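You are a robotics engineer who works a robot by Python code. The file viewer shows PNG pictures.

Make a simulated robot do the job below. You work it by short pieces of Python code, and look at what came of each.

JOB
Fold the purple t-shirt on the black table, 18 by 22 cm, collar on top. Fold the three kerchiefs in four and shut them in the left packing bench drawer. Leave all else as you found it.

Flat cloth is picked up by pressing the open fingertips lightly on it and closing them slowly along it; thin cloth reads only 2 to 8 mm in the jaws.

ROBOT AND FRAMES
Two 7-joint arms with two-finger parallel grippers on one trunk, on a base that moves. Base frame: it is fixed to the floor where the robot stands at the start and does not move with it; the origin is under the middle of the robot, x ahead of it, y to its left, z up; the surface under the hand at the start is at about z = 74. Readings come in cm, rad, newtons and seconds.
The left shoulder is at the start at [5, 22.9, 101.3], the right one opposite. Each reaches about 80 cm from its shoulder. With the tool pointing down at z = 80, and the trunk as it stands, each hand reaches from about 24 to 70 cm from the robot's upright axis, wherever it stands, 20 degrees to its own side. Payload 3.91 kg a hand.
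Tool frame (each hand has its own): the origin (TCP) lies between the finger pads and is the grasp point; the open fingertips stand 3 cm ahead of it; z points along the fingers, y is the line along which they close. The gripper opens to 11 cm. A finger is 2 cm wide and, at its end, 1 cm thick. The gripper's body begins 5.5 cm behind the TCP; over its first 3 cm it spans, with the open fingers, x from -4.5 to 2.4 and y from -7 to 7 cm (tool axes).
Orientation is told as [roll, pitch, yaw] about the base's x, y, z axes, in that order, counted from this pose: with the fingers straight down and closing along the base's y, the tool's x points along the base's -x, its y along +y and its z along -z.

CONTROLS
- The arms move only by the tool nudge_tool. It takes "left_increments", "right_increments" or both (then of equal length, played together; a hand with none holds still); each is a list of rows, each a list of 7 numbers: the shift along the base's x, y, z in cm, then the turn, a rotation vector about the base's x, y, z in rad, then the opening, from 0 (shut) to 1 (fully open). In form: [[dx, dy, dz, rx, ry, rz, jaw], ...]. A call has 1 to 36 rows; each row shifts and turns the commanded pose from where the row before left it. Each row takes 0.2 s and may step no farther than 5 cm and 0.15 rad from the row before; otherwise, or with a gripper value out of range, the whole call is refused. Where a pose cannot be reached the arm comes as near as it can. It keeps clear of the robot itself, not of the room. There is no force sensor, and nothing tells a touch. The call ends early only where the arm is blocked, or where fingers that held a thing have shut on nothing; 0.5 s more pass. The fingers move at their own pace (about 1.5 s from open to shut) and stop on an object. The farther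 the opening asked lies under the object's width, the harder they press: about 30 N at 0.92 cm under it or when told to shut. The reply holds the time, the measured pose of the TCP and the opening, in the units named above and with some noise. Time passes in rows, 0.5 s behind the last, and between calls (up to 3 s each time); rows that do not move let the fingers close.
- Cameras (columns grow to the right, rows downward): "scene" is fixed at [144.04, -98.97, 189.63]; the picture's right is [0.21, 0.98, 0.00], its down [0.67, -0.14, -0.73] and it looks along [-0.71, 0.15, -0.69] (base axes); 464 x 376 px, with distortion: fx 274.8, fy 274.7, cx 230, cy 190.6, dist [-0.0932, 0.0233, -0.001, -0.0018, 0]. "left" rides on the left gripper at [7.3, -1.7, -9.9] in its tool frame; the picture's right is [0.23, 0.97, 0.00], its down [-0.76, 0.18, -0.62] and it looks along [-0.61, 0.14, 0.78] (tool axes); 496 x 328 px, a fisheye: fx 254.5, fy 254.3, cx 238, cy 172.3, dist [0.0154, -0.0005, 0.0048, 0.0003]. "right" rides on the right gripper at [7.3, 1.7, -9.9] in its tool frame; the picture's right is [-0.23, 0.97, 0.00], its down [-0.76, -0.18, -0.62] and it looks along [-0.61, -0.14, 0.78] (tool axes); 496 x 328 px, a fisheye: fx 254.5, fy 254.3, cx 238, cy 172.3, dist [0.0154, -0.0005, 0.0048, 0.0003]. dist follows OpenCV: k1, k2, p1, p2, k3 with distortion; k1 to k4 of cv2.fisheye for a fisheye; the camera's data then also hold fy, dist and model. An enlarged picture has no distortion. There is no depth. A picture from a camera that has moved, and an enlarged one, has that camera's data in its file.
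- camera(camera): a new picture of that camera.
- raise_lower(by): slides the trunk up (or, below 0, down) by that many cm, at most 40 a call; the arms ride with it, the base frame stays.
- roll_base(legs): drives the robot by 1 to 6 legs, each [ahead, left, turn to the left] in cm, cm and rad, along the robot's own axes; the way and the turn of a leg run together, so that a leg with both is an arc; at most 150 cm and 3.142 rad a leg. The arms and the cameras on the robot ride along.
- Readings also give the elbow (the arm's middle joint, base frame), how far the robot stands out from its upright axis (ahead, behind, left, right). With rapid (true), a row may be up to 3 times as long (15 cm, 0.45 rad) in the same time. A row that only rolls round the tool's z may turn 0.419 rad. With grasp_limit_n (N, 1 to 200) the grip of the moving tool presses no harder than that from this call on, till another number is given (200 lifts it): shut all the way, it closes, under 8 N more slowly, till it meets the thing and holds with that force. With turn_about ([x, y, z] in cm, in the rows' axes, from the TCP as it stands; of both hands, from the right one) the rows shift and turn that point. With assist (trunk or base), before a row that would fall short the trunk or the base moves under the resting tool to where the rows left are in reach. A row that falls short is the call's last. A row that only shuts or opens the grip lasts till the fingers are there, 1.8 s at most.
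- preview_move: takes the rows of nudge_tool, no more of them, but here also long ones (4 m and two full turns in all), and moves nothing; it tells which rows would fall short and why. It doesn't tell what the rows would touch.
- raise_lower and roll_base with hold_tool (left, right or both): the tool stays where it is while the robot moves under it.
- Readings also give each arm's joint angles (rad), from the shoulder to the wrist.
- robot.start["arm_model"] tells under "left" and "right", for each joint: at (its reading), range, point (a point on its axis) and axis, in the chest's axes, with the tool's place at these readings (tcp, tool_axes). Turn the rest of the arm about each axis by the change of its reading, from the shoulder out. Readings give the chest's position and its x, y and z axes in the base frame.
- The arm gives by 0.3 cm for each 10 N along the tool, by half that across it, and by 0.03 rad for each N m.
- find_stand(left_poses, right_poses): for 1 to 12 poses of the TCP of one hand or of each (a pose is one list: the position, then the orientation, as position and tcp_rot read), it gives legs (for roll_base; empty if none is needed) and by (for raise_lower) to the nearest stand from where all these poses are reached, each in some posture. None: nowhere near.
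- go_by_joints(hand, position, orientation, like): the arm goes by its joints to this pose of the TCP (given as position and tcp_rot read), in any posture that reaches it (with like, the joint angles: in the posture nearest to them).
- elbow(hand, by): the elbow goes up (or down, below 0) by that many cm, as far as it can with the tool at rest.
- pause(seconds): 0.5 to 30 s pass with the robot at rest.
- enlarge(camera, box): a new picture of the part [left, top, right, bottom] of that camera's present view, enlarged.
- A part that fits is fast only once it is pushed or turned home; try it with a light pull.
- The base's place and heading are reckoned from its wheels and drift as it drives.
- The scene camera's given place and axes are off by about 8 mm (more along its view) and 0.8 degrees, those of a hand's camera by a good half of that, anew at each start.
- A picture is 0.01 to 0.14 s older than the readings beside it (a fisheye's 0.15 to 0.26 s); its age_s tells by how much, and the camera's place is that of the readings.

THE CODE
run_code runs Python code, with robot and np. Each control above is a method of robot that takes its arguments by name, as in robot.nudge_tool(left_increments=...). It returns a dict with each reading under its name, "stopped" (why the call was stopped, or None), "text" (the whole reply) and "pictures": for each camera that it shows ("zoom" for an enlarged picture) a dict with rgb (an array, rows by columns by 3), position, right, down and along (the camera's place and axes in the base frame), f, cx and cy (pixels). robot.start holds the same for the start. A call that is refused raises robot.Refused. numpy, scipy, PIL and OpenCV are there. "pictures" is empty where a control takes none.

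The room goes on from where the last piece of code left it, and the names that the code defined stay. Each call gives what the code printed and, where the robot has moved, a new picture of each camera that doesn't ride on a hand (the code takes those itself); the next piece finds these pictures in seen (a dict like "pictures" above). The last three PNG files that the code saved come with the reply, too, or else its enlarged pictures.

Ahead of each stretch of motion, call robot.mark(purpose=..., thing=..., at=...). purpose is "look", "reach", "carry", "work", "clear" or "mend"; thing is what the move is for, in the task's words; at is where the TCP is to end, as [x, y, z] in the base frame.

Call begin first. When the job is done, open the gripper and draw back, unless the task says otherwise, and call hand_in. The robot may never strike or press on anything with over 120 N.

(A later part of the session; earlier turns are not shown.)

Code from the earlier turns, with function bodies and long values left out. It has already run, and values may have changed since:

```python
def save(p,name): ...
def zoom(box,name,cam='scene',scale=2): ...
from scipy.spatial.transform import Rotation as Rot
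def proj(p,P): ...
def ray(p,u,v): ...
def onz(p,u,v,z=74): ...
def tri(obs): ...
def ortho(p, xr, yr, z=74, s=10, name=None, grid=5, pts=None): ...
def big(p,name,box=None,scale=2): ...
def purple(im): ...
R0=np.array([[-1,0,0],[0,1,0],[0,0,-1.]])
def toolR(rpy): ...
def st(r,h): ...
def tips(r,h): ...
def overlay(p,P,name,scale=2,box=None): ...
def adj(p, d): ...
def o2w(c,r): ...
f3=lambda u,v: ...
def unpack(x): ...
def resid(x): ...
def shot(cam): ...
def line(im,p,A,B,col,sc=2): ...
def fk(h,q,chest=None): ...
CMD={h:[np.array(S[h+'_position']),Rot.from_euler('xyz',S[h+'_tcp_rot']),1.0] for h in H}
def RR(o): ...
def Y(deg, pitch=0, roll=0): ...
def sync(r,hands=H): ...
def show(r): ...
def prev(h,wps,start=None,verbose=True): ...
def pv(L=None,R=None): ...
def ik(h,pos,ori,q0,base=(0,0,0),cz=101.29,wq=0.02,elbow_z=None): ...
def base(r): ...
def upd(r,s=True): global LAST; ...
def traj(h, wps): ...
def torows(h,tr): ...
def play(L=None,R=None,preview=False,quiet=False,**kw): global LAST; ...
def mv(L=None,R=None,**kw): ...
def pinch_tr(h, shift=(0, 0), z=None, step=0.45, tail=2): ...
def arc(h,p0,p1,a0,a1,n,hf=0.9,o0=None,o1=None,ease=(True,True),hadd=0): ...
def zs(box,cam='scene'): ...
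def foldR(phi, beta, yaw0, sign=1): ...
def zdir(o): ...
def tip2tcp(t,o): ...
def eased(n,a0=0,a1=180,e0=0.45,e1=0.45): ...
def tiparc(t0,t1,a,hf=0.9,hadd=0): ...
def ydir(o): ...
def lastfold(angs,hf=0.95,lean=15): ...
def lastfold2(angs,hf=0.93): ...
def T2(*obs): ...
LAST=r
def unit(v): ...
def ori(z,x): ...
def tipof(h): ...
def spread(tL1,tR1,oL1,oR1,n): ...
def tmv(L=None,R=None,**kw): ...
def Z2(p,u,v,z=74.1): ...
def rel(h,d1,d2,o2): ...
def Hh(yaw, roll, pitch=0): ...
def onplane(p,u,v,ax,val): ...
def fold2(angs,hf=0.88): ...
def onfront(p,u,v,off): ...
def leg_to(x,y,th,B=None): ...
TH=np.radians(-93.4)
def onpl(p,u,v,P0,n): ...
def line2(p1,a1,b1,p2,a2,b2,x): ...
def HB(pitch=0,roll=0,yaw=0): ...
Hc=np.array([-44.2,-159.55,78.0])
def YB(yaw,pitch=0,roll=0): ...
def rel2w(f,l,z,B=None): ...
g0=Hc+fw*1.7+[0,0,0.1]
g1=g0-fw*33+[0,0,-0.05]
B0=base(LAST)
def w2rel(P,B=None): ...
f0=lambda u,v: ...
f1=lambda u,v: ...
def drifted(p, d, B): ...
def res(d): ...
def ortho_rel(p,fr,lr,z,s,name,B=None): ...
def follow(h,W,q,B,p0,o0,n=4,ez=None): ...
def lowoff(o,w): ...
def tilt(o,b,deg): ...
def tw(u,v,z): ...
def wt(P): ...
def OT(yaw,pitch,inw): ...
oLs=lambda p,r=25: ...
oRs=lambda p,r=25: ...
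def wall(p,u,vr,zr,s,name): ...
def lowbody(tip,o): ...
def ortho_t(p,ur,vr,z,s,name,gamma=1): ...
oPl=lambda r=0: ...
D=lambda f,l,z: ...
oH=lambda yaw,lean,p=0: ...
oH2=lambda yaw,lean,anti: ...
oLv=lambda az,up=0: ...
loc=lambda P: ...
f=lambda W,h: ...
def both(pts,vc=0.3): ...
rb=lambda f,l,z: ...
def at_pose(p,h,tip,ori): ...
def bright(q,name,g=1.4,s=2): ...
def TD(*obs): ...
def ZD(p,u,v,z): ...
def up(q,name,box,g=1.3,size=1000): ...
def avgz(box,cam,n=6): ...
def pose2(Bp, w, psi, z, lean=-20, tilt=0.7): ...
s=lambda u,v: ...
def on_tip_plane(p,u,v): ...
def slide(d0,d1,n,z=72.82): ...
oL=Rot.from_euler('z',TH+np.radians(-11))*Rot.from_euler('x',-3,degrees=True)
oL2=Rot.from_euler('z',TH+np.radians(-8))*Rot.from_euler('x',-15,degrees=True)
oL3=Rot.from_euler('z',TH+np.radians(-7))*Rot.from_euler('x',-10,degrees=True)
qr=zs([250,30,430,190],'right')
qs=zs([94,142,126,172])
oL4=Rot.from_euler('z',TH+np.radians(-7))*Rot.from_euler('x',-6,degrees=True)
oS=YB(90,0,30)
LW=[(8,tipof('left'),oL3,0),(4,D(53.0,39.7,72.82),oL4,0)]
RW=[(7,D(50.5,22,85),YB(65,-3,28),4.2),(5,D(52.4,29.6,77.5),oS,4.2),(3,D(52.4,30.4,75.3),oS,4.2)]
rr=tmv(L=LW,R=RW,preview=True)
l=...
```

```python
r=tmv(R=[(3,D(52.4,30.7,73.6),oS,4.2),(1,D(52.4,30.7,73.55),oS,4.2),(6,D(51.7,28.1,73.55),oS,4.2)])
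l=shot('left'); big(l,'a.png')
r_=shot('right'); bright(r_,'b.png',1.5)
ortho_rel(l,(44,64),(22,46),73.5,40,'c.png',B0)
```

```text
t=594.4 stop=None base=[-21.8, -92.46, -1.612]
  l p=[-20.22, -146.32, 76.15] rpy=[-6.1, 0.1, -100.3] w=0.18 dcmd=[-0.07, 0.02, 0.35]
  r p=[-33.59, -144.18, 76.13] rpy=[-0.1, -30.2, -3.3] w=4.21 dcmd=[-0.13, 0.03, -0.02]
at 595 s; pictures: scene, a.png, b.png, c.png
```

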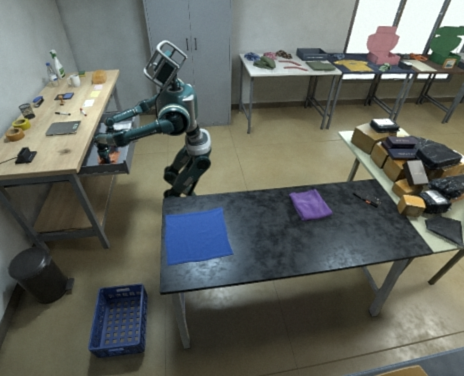

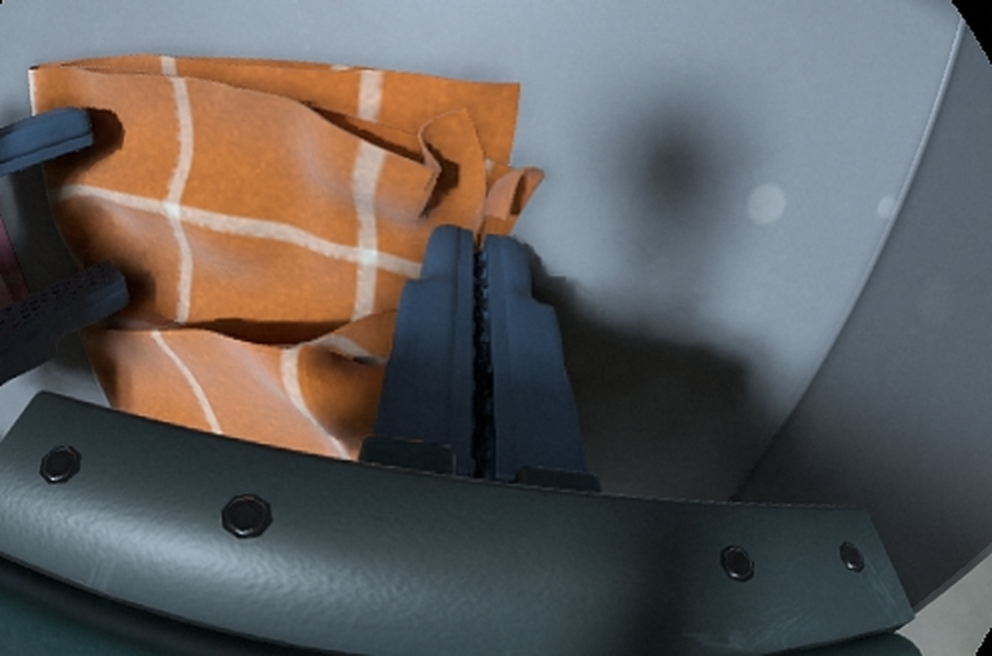

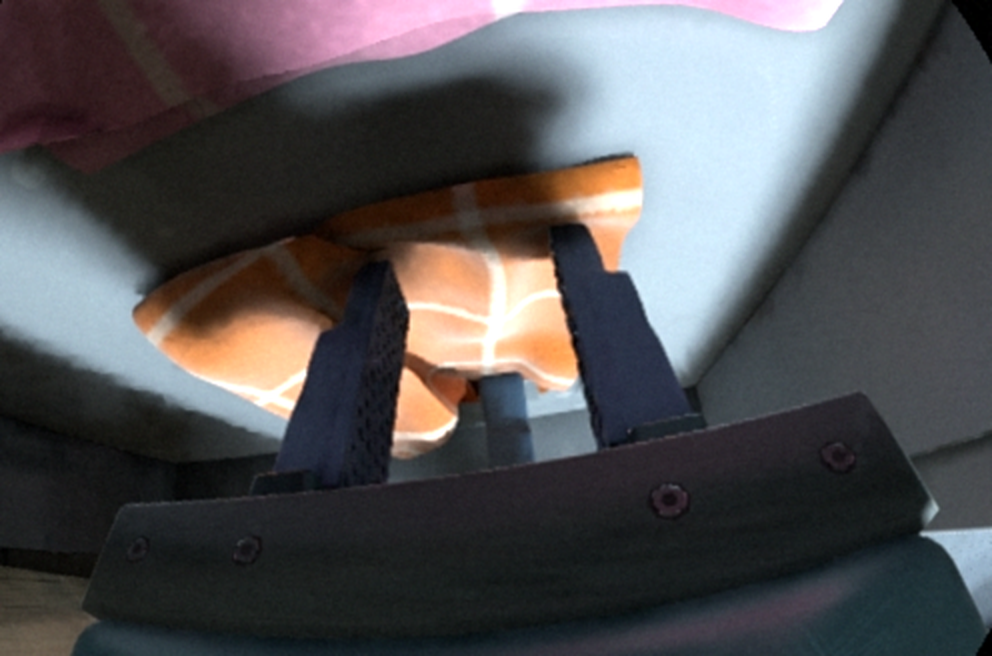

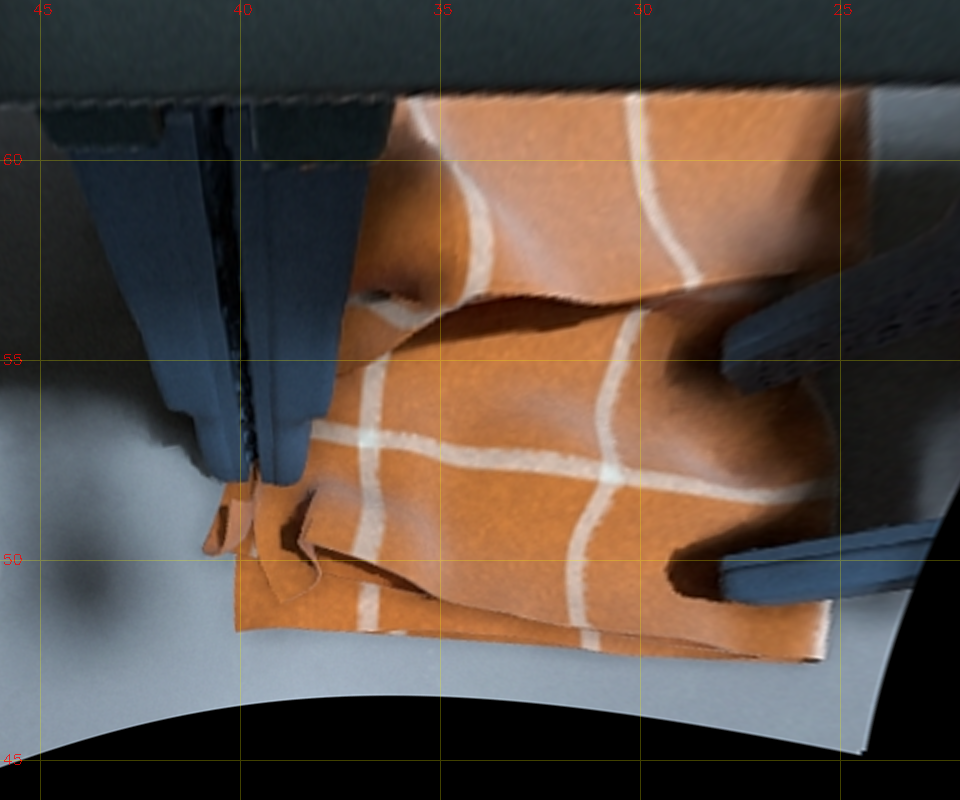

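```python
oL5=YB(-7,0,0)
LW=[(2,D(53.0,39.8,73.5),oL4,0),(2,D(53.0,40.5,73.5),oL5,1.6),(4,D(53.0,43.0,73.45),oL5,1.6),(4,D(52.5,43.5,80),oL5,1.6)]
r=tmv(L=LW)
l=shot('left'); big(l,'a.png')
qs=zs([94,142,126,172]); bright(qs,'b.png',1.2)
ortho_rel(l,(44,66),(22,46),73.5,40,'c.png',B0)
```

```text
t=597.3 stop=None base=[-21.8, -92.46, -1.612]
  l p=[-16.67, -145.92, 82.99] rpy=[-0.1, -0.1, -100.2] w=1.63 dcmd=[-0.03, 0.09, -0.01]
  r p=[-33.55, -144.21, 76.08] rpy=[0.0, -30.2, -3.3] w=4.21 dcmd=[-0.09, -0.0, -0.07]
at 597 s; pictures: scene, a.png, b.png, c.png
```

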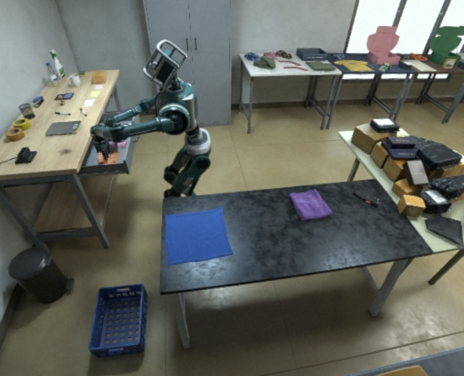

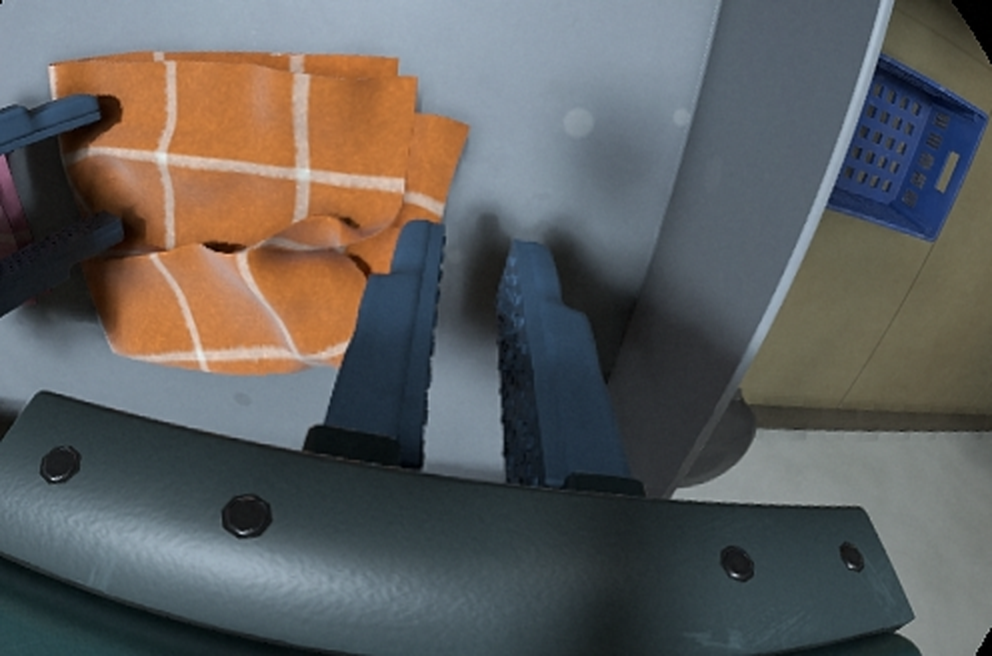

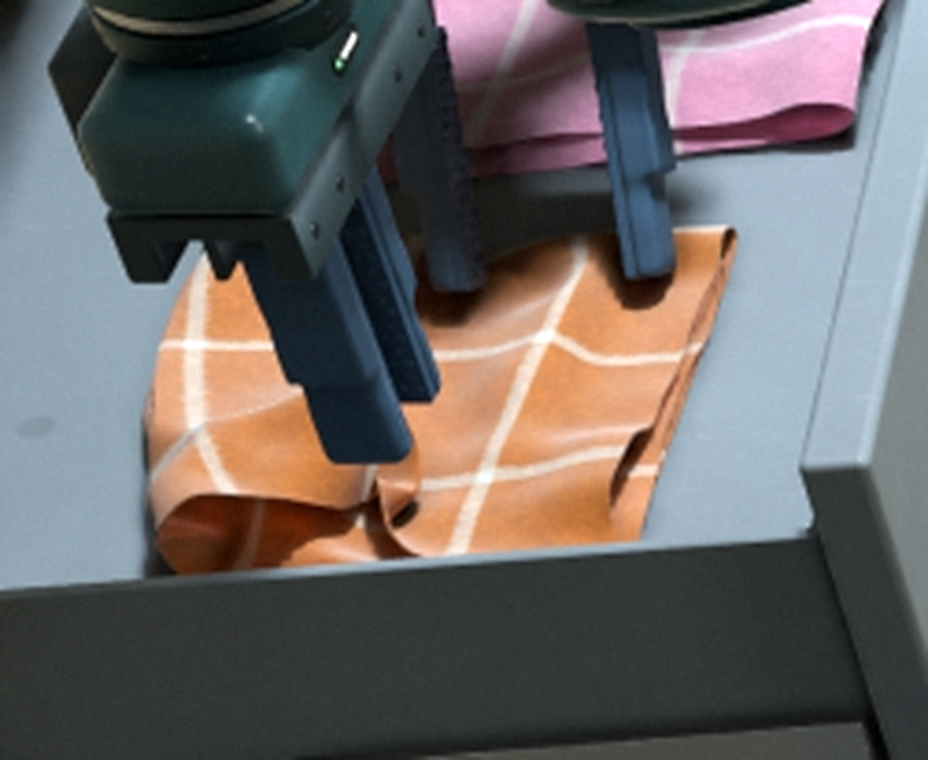

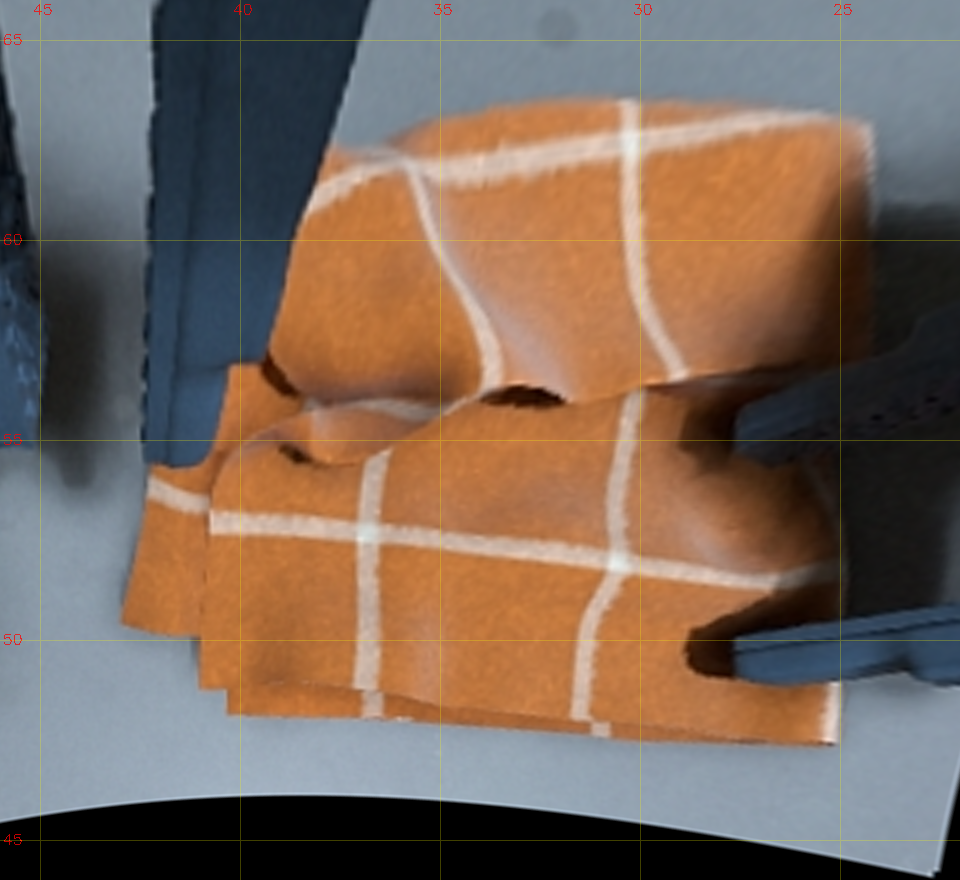

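```python
def pose3(Np,w,psi,zn,dz):
    # Np: centre of the near fingertip; the far one stands dz higher
    tilt=np.arcsin(dz/(w+1))
    o=Rot.from_euler('z',TH+np.radians(psi))*Rot.from_euler('x',-tilt)
    Rm=o.as_matrix()@R0
    return D(Np[0],Np[1],zn)-Rm[:,1]*(w/2+0.5),o
c,o=pose3((51.5,42.25),6.2,71,77.5,0.6); Rm=o.as_matrix()@R0
print(np.round(w2rel(c+Rm[:,1]*3.6,B0),2),np.round(w2rel(c-Rm[:,1]*3.6,B0),2))
RW=[(3,D(51.7,26.5,77.5),oS,4.2),(4,D(50.5,20,86),YB(65,-3,28),3),(5,D(47,12,94),YB(22,-8,20),1.6)]
LW=[(6,D(53.8,42.3,80),YB(35,0,0),4),(6,c,o,6.2)]
rr=tmv(L=LW,R=RW,preview=True)
if 'short' not in rr['text']:
    r=tmv(L=LW,R=RW)
    l=shot('left'); big(l,'a.png')
    r_=shot('right'); qr=zs([230,30,430,190],'right'); big(qr,'b.png')
    ortho_rel(l,(44,66),(30,48),73.2,40,'c.png',B0)
```

```text
[51.5  42.25 77.5 ] [58.28 39.91 78.1 ]
preview: every row is in reach
left 12 rows; max step 0.57 cm 0.122 rad
right 12 rows; max step 3.00 cm 0.151 rad
t=600.2 stop=None base=[-21.8, -92.46, -1.612]
  l p=[-19.14, -147.99, 80.82] rpy=[-4.7, 0.0, -22.4] w=6.21 dcmd=[-0.04, 0.03, 0.03]
  r p=[-48.83, -138.15, 96.79] rpy=[16.2, -14.5, -75.0] w=1.61 dcmd=[-0.08, 0.02, -0.0]
at 600 s; pictures: scene, a.png, b.png, c.png
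```

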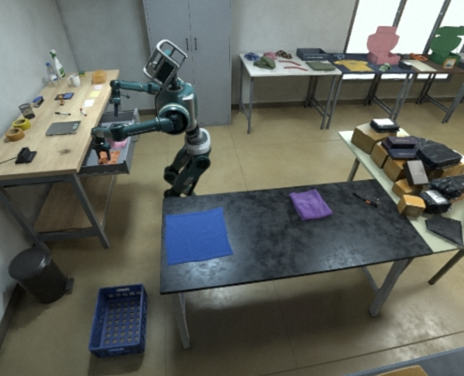

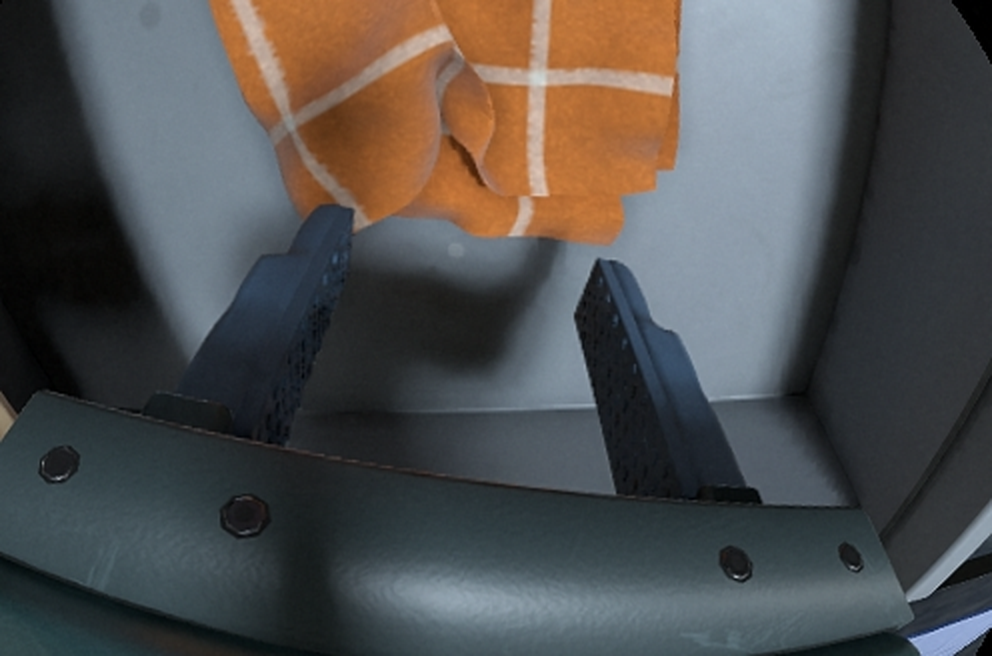

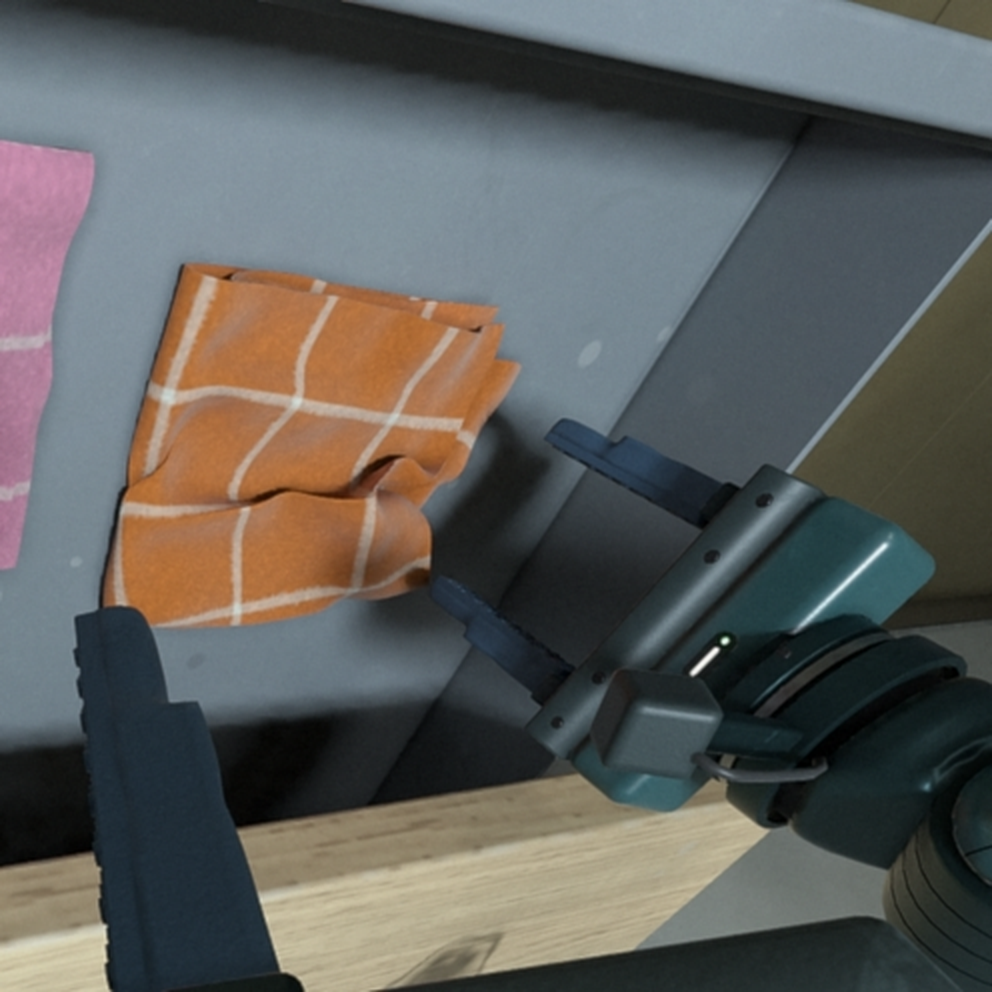

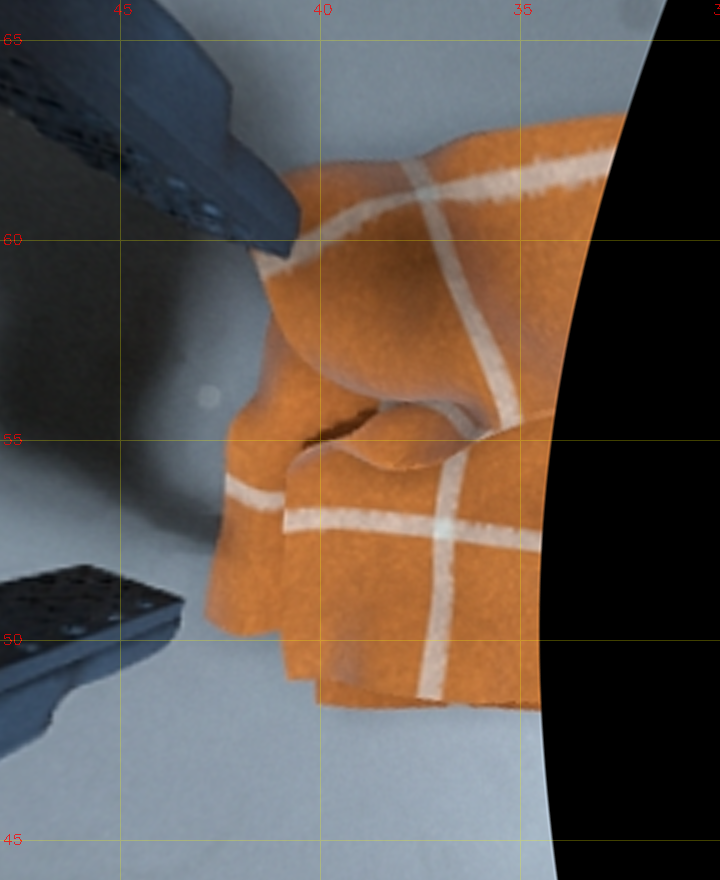

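```python
def pose4(N,F,zn,zf):
    N=np.array(N,float); F=np.array(F,float); d=F-N; s=np.linalg.norm(d); psi=np.degrees(np.arctan2(d[0],-d[1]))
    c,o=pose3(N,s-1,psi,zn,zf-zn); return c,o,s-1
N0,F0=np.array([51.5,42.1]),np.array([57.3,38.8]); N1,F1=np.array([49.5,41.9]),np.array([61.0,39.2])
c,o,w=pose4(N0,F0,76.5,77.2); c1,o1,w1=pose4(N0,F0,72.85,73.6)
tr=traj('left',[(2,tip2tcp(c,o),o,w),(4,tip2tcp(c1,o1),o1,w1)])
for t in np.linspace(0,1,11)[1:]:
    c,o,w=pose4(N0+t*(N1-N0),F0+t*(F1-F0),72.85,73.55); tr.append((tip2tcp(c,o),o,w/11))
rr=play(L=tr,preview=True)
if 'short' not in rr['text']:
    r=play(L=tr)
    l=shot('left'); big(l,'a.png')
    qr=zs([230,30,430,190],'right'); big(qr,'b.png')
    qs=zs([94,142,126,172]); bright(qs,'c.png',1.2)
```

```text
preview: every row is in reach
left 16 rows; max step 1.10 cm 0.093 rad
t=603.7 stop=None base=[-21.8, -92.46, -1.612]
  l p=[-19.73, -148.24, 76.29] rpy=[-3.3, 0.0, -16.9] w=10.83 dcmd=[-0.04, 0.16, 0.1]
  r p=[-48.84, -138.11, 96.73] rpy=[16.0, -14.7, -74.8] w=1.61 dcmd=[-0.09, 0.06, -0.06]
at 604 s; pictures: scene, a.png, b.png, c.png
```

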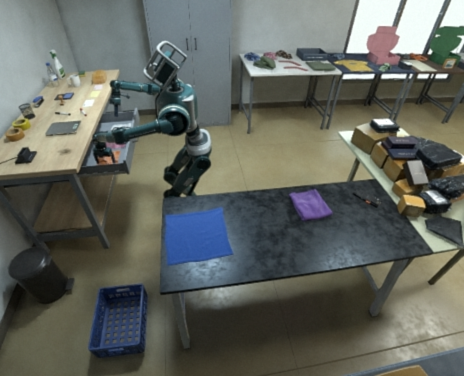

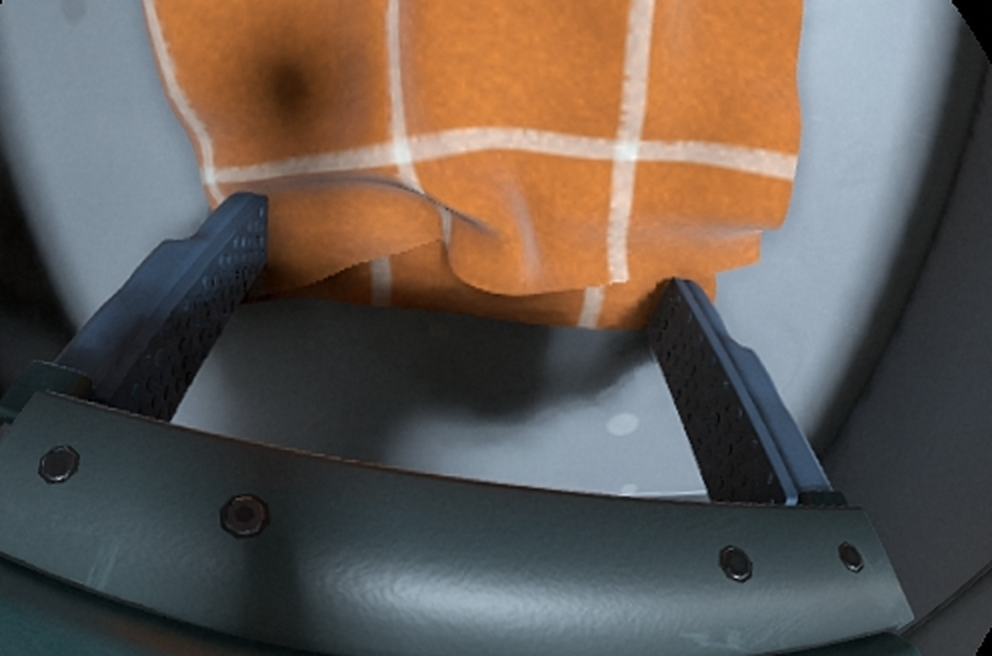

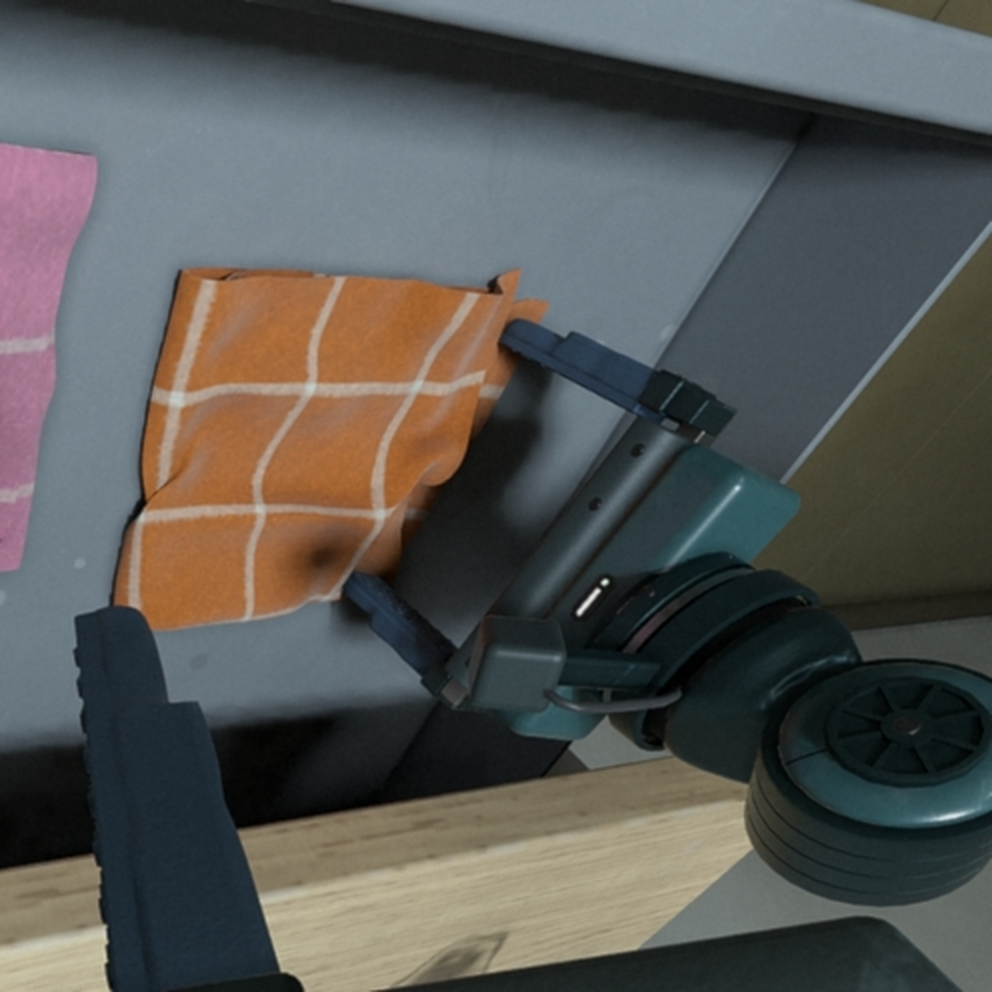

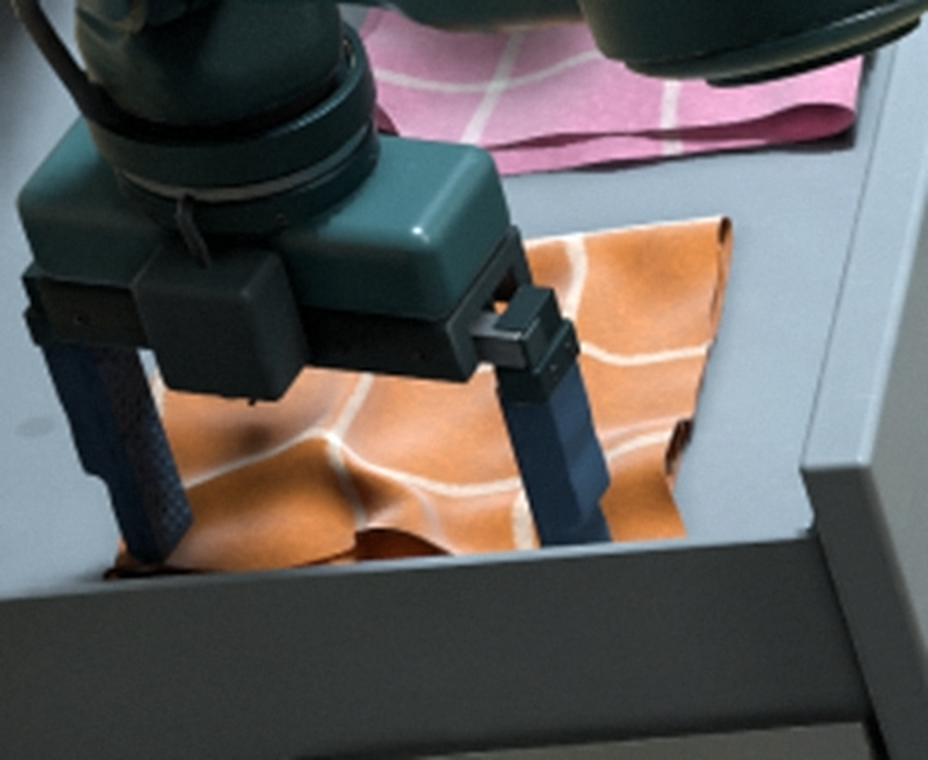

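```python
c=tipof('left'); o=CMD['left'][1]
LW=[(3,c+[0,0,4.5],o,10.8),(9,D(51,44,86),YB(10,-3,-5),6)]
robot.mark(purpose='clear',thing='orange kerchief',at=[float(v) for v in tip2tcp(D(51,44,86),YB(10,-3,-5))])
r=tmv(L=LW)
l=shot('left'); big(l,'a.png')
qr=zs([230,30,430,190],'right'); big(qr,'b.png')
ortho_rel(l,(42,66),(22,48),73.3,36,'c.png',B0)
```

```text
t=606.5 stop=None base=[-21.8, -92.46, -1.612]
  l p=[-15.83, -144.27, 88.99] rpy=[-5.6, -2.2, -83.4] w=6.00 dcmd=[-0.05, 0.13, 0.01]
  r p=[-48.86, -138.16, 96.74] rpy=[16.0, -14.6, -74.8] w=1.61 dcmd=[-0.11, 0.01, -0.05]
at 606 s; pictures: scene, a.png, b.png, c.png
```

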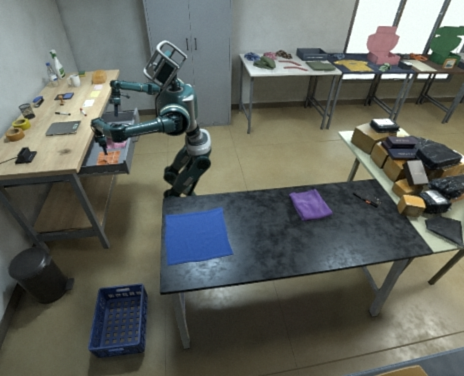

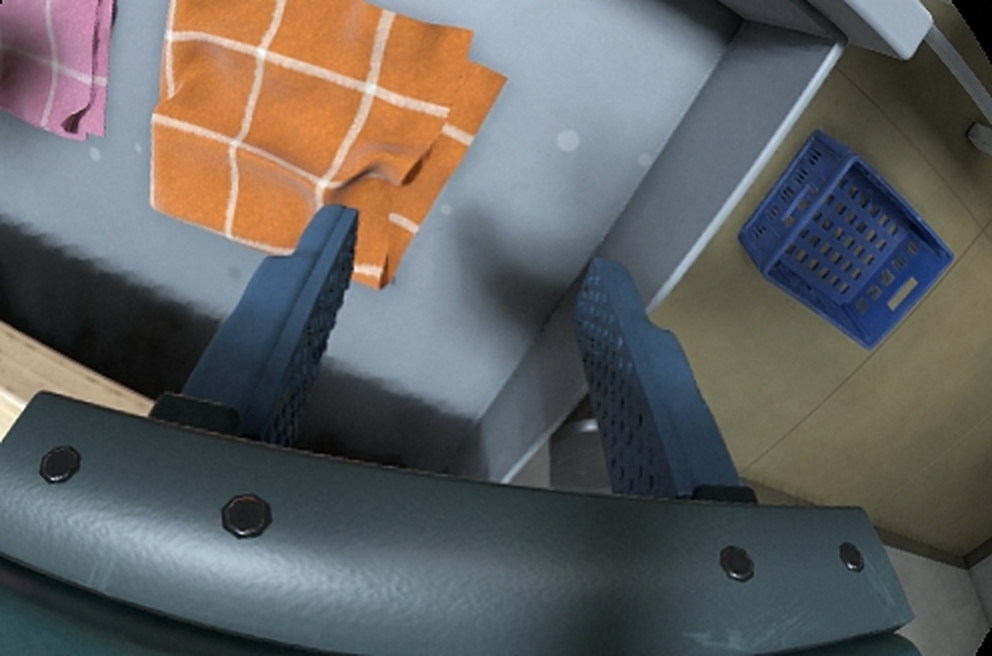

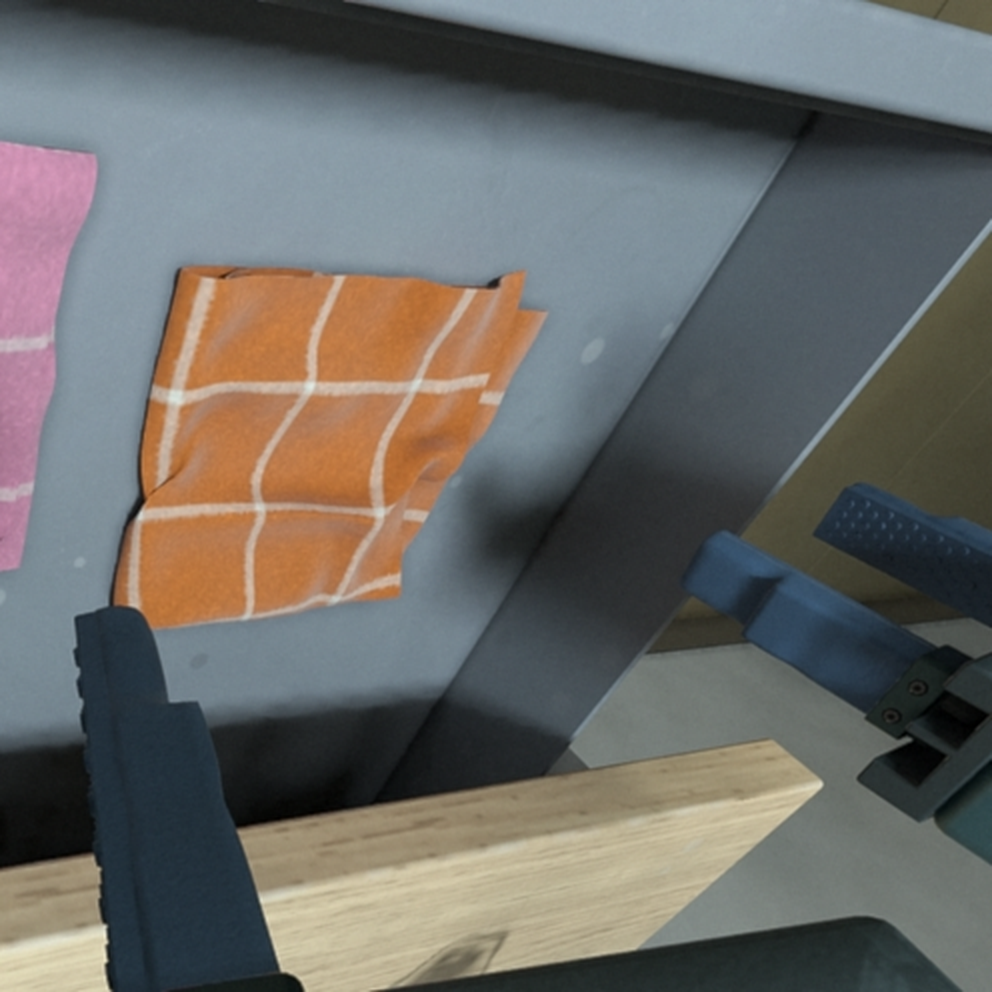

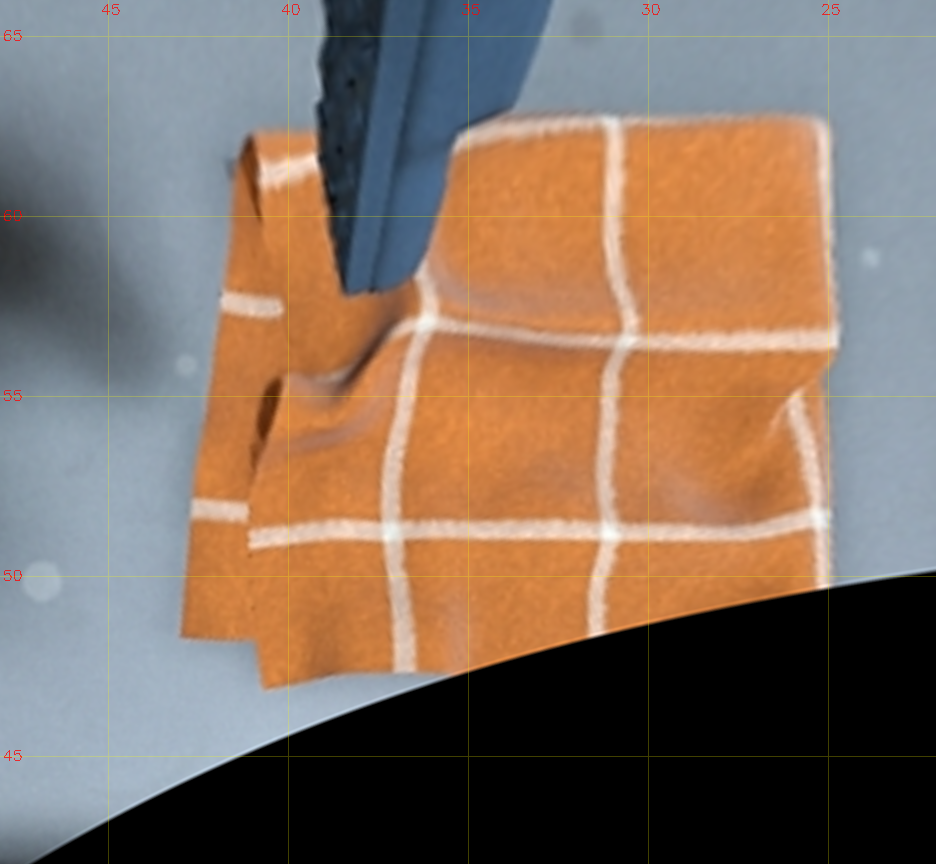

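```python
r_=shot('right'); big(r_,'a.png')
ortho_rel(r_,(32,68),(-22,52),73.3,14,'b.png',B0)
qs=zs([92,112,146,172]); bright(qs,'c.png',1.0)
print(LAST['text']); print(g0,g1,w2rel(g0,B0),w2rel(g1,B0),w2rel(Hc,B0))
```

```text
time: 606.5
left_position: [-15.83, -144.27, 88.99]
left_tcp_rot: [-0.098, -0.038, -1.456]
left_grip_width: 6.0
left_joint angles: [1.658, 0.44, -1.806, 1.484, 1.67, -1.276, 1.183]
left_elbow: [10.91, -127.51, 113.31]
right_position: [-48.86, -138.16, 96.74]
right_tcp_rot: [0.279, -0.255, -1.306]
right_grip_width: 1.61
right_joint angles: [1.025, 0.958, -0.747, 1.829, 1.513, -1.644, 0.391]
right_elbow: [-70.41, -111.91, 102.7]
left joints allow a turn about the tool's z of: [4.189, -1.745]
trunk travel left (down, up): [-33.3, 17.0]
robot x, y, heading: [-21.8, -92.46, -1.612]
stands out: [56.0, 30.0, 41.0, 55.0]
chest position: [-21.91, -92.18, 111.28]
chest axes: [[-0.0449, -0.999, -0.0001], [0.999, -0.0449, 0.0001], [-0.0001, -0.0001, 1.0]]
[ -44.301 -161.247   78.1  ] [ -42.344 -128.305   78.05 ] [69.353 16.792 78.1  ] [36.353 16.792 78.05 ] [67.653 16.792 78.   ]
at 606 s; pictures: a.png, b.png, c.png
```

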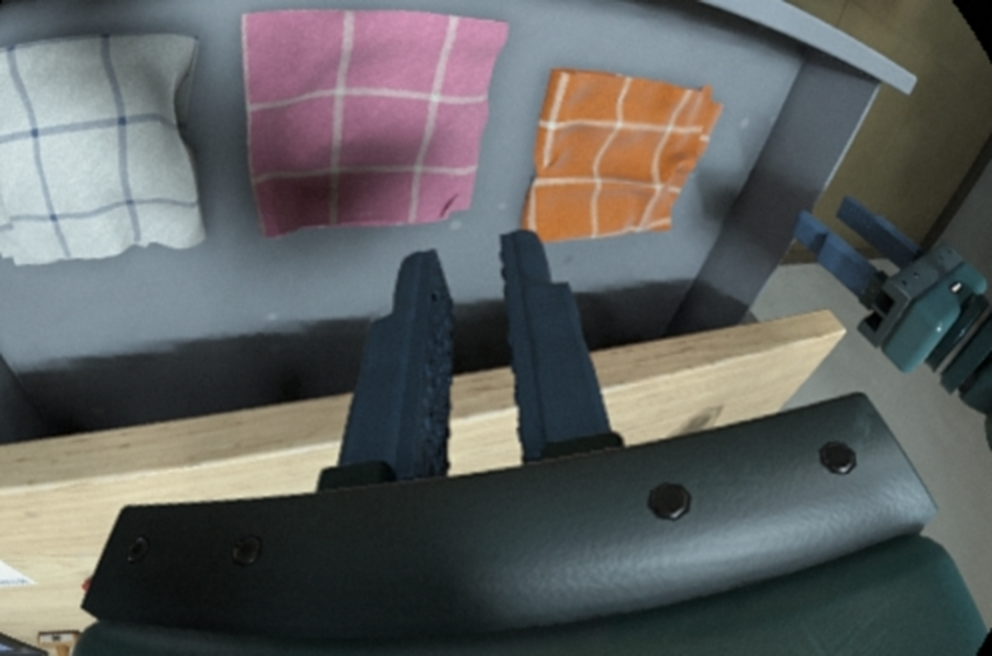

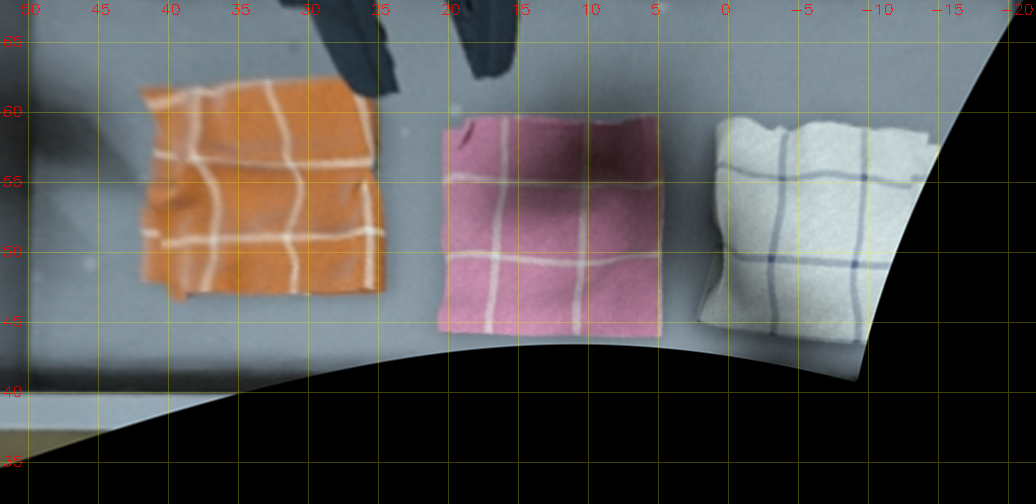

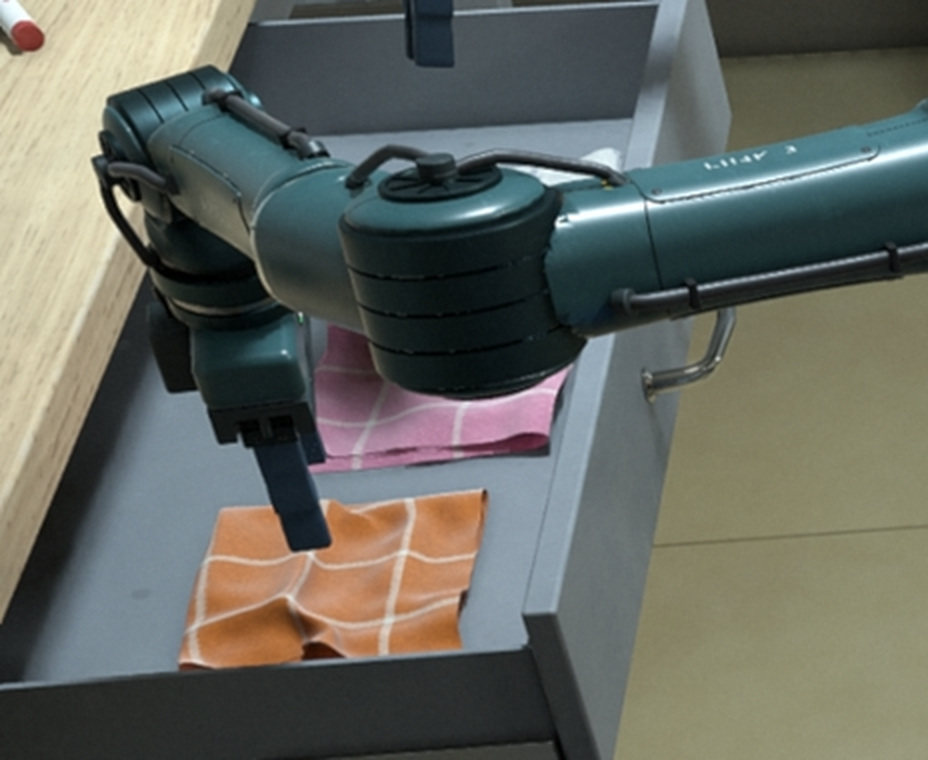

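```python
def push_pose(f,p,l_=30.0,z=74.8):
    a=np.radians(p); return D(f-np.cos(a),l_,z-np.sin(a)),YB(0,-p,0)
A=[(4,D(44,39,91),YB(5,-12,-2),3),(4,D(34.8,33,88),YB(0,-25,0),1.4),(5,*push_pose(36.0,35,z=75.5),1.4)]
Pp=[(3,*push_pose(38.6,37),1.4),(6,*push_pose(53,51),1.4),(6,*push_pose(66.5,63),1.4),(5,*push_pose(70.6,65),1.4)]
rr=tmv(L=A+Pp,preview=True)
# front panel's outer top edge, from the right camera
for (u,v) in [(915,78),(860,42),(790,5)]: print(ZD(r_,u,v,84))
for (u,v) in [(910,94),(830,50),(740,12)]: print('inner',ZD(r_,u,v,84))
```

```text
preview: every row is in reach
left 33 rows; max step 3.75 cm 0.062 rad
[37.88 50.36 84.  ]
[37.7  40.19 84.  ]
[37.68 31.88 84.  ]
inner [39.27 50.89 84.  ]
inner [39.14 37.26 84.  ]
inner [39.17 28.3  84.  ]
at 606 s; pictures: scene
```

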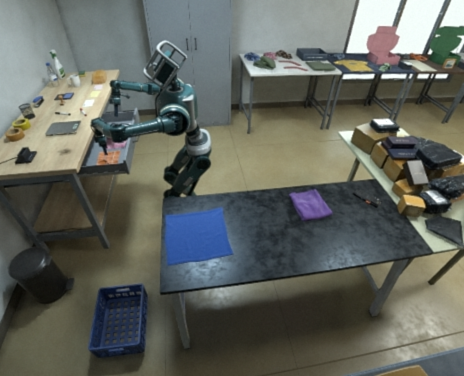

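```python
robot.mark(purpose='reach',thing='left packing bench drawer',at=[float(v) for v in tip2tcp(*push_pose(36.0,35,z=75.5))])
r=tmv(L=A)
l=shot('left'); big(l,'a.png')
qs=zs([70,95,170,190]); bright(qs,'b.png',1.0)
```

```text
t=610.2 stop=None base=[-21.8, -92.46, -1.612]
  l p=[-29.03, -126.21, 77.43] rpy=[-0.3, -34.9, -93.1] w=1.45 dcmd=[-0.04, -0.01, 0.05]
  r p=[-48.85, -138.16, 96.74] rpy=[16.0, -14.6, -74.8] w=1.61 dcmd=[-0.1, 0.01, -0.05]
at 610 s; pictures: scene, a.png, b.png
```

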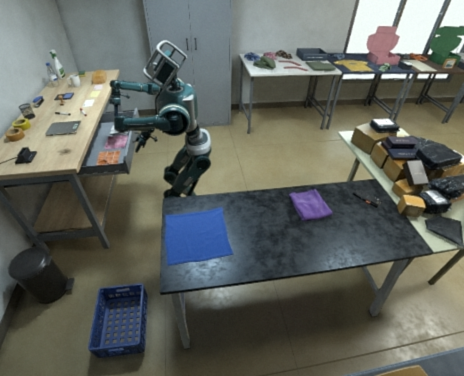

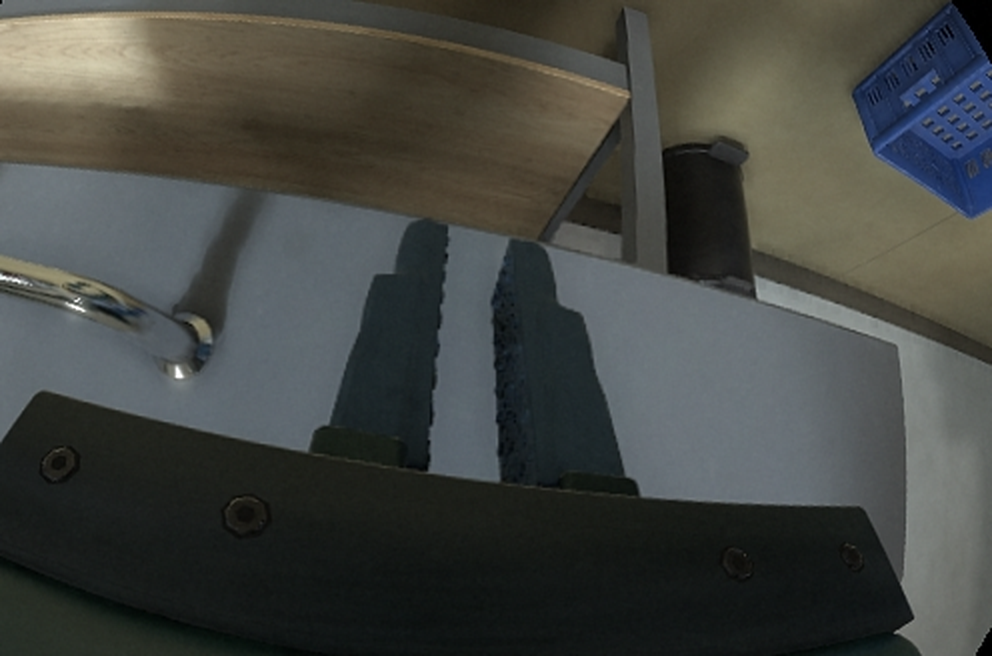

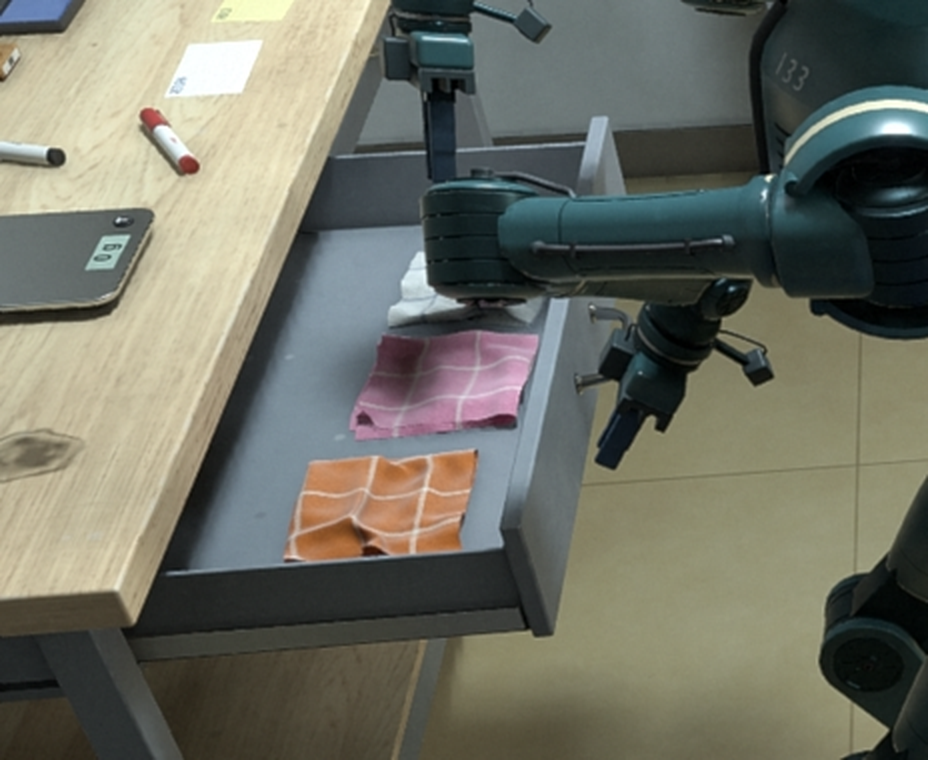

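```python
def on_f(p,u,v,f):
    a=w2rel(np.array(p['position']),B0); b=w2rel(onz(p,u/2,v/2,60.),B0); t=(f-a[0])/(b[0]-a[0]); return np.round(a+t*(b-a),1)
print(on_f(l,480,228,38),on_f(l,185,345,38),on_f(l,897,345,38))
Pp=[(3,*push_pose(38.6,37,z=75.2),1.4),(6,*push_pose(53,51,z=75.2),1.4),(6,*push_pose(66.5,63,z=75.2),1.4),(5,*push_pose(70.7,65,z=75.2),1.4)]
robot.mark(purpose='work',thing='left packing bench drawer',at=[float(v) for v in tip2tcp(*push_pose(71.4,65,z=75.2))])
r=tmv(L=Pp)
print(np.round(w2rel(np.array(r['left_position']),B0)-w2rel(CMD['left'][0],B0),2))
l=shot('left'); big(l,'a.png')
qs=zs([60,95,160,195]); bright(qs,'b.png',1.2)
r_=shot('right'); big(r_,'c.png')
```

```text
[38.  30.3 72.3] [38.  21.8 78. ] [38.  51.5 72.4]
t=614.6 stop=None base=[-21.8, -92.46, -1.612]
  l p=[-31.0, -160.17, 75.58] rpy=[-0.2, -64.9, -93.2] w=1.43 dcmd=[0.01, 0.07, 0.02]
  r p=[-48.83, -138.15, 96.76] rpy=[16.0, -14.6, -74.8] w=1.61 dcmd=[-0.08, 0.02, -0.03]
[-0.07  0.01  0.02]
at 615 s; pictures: scene, a.png, b.png, c.png
```

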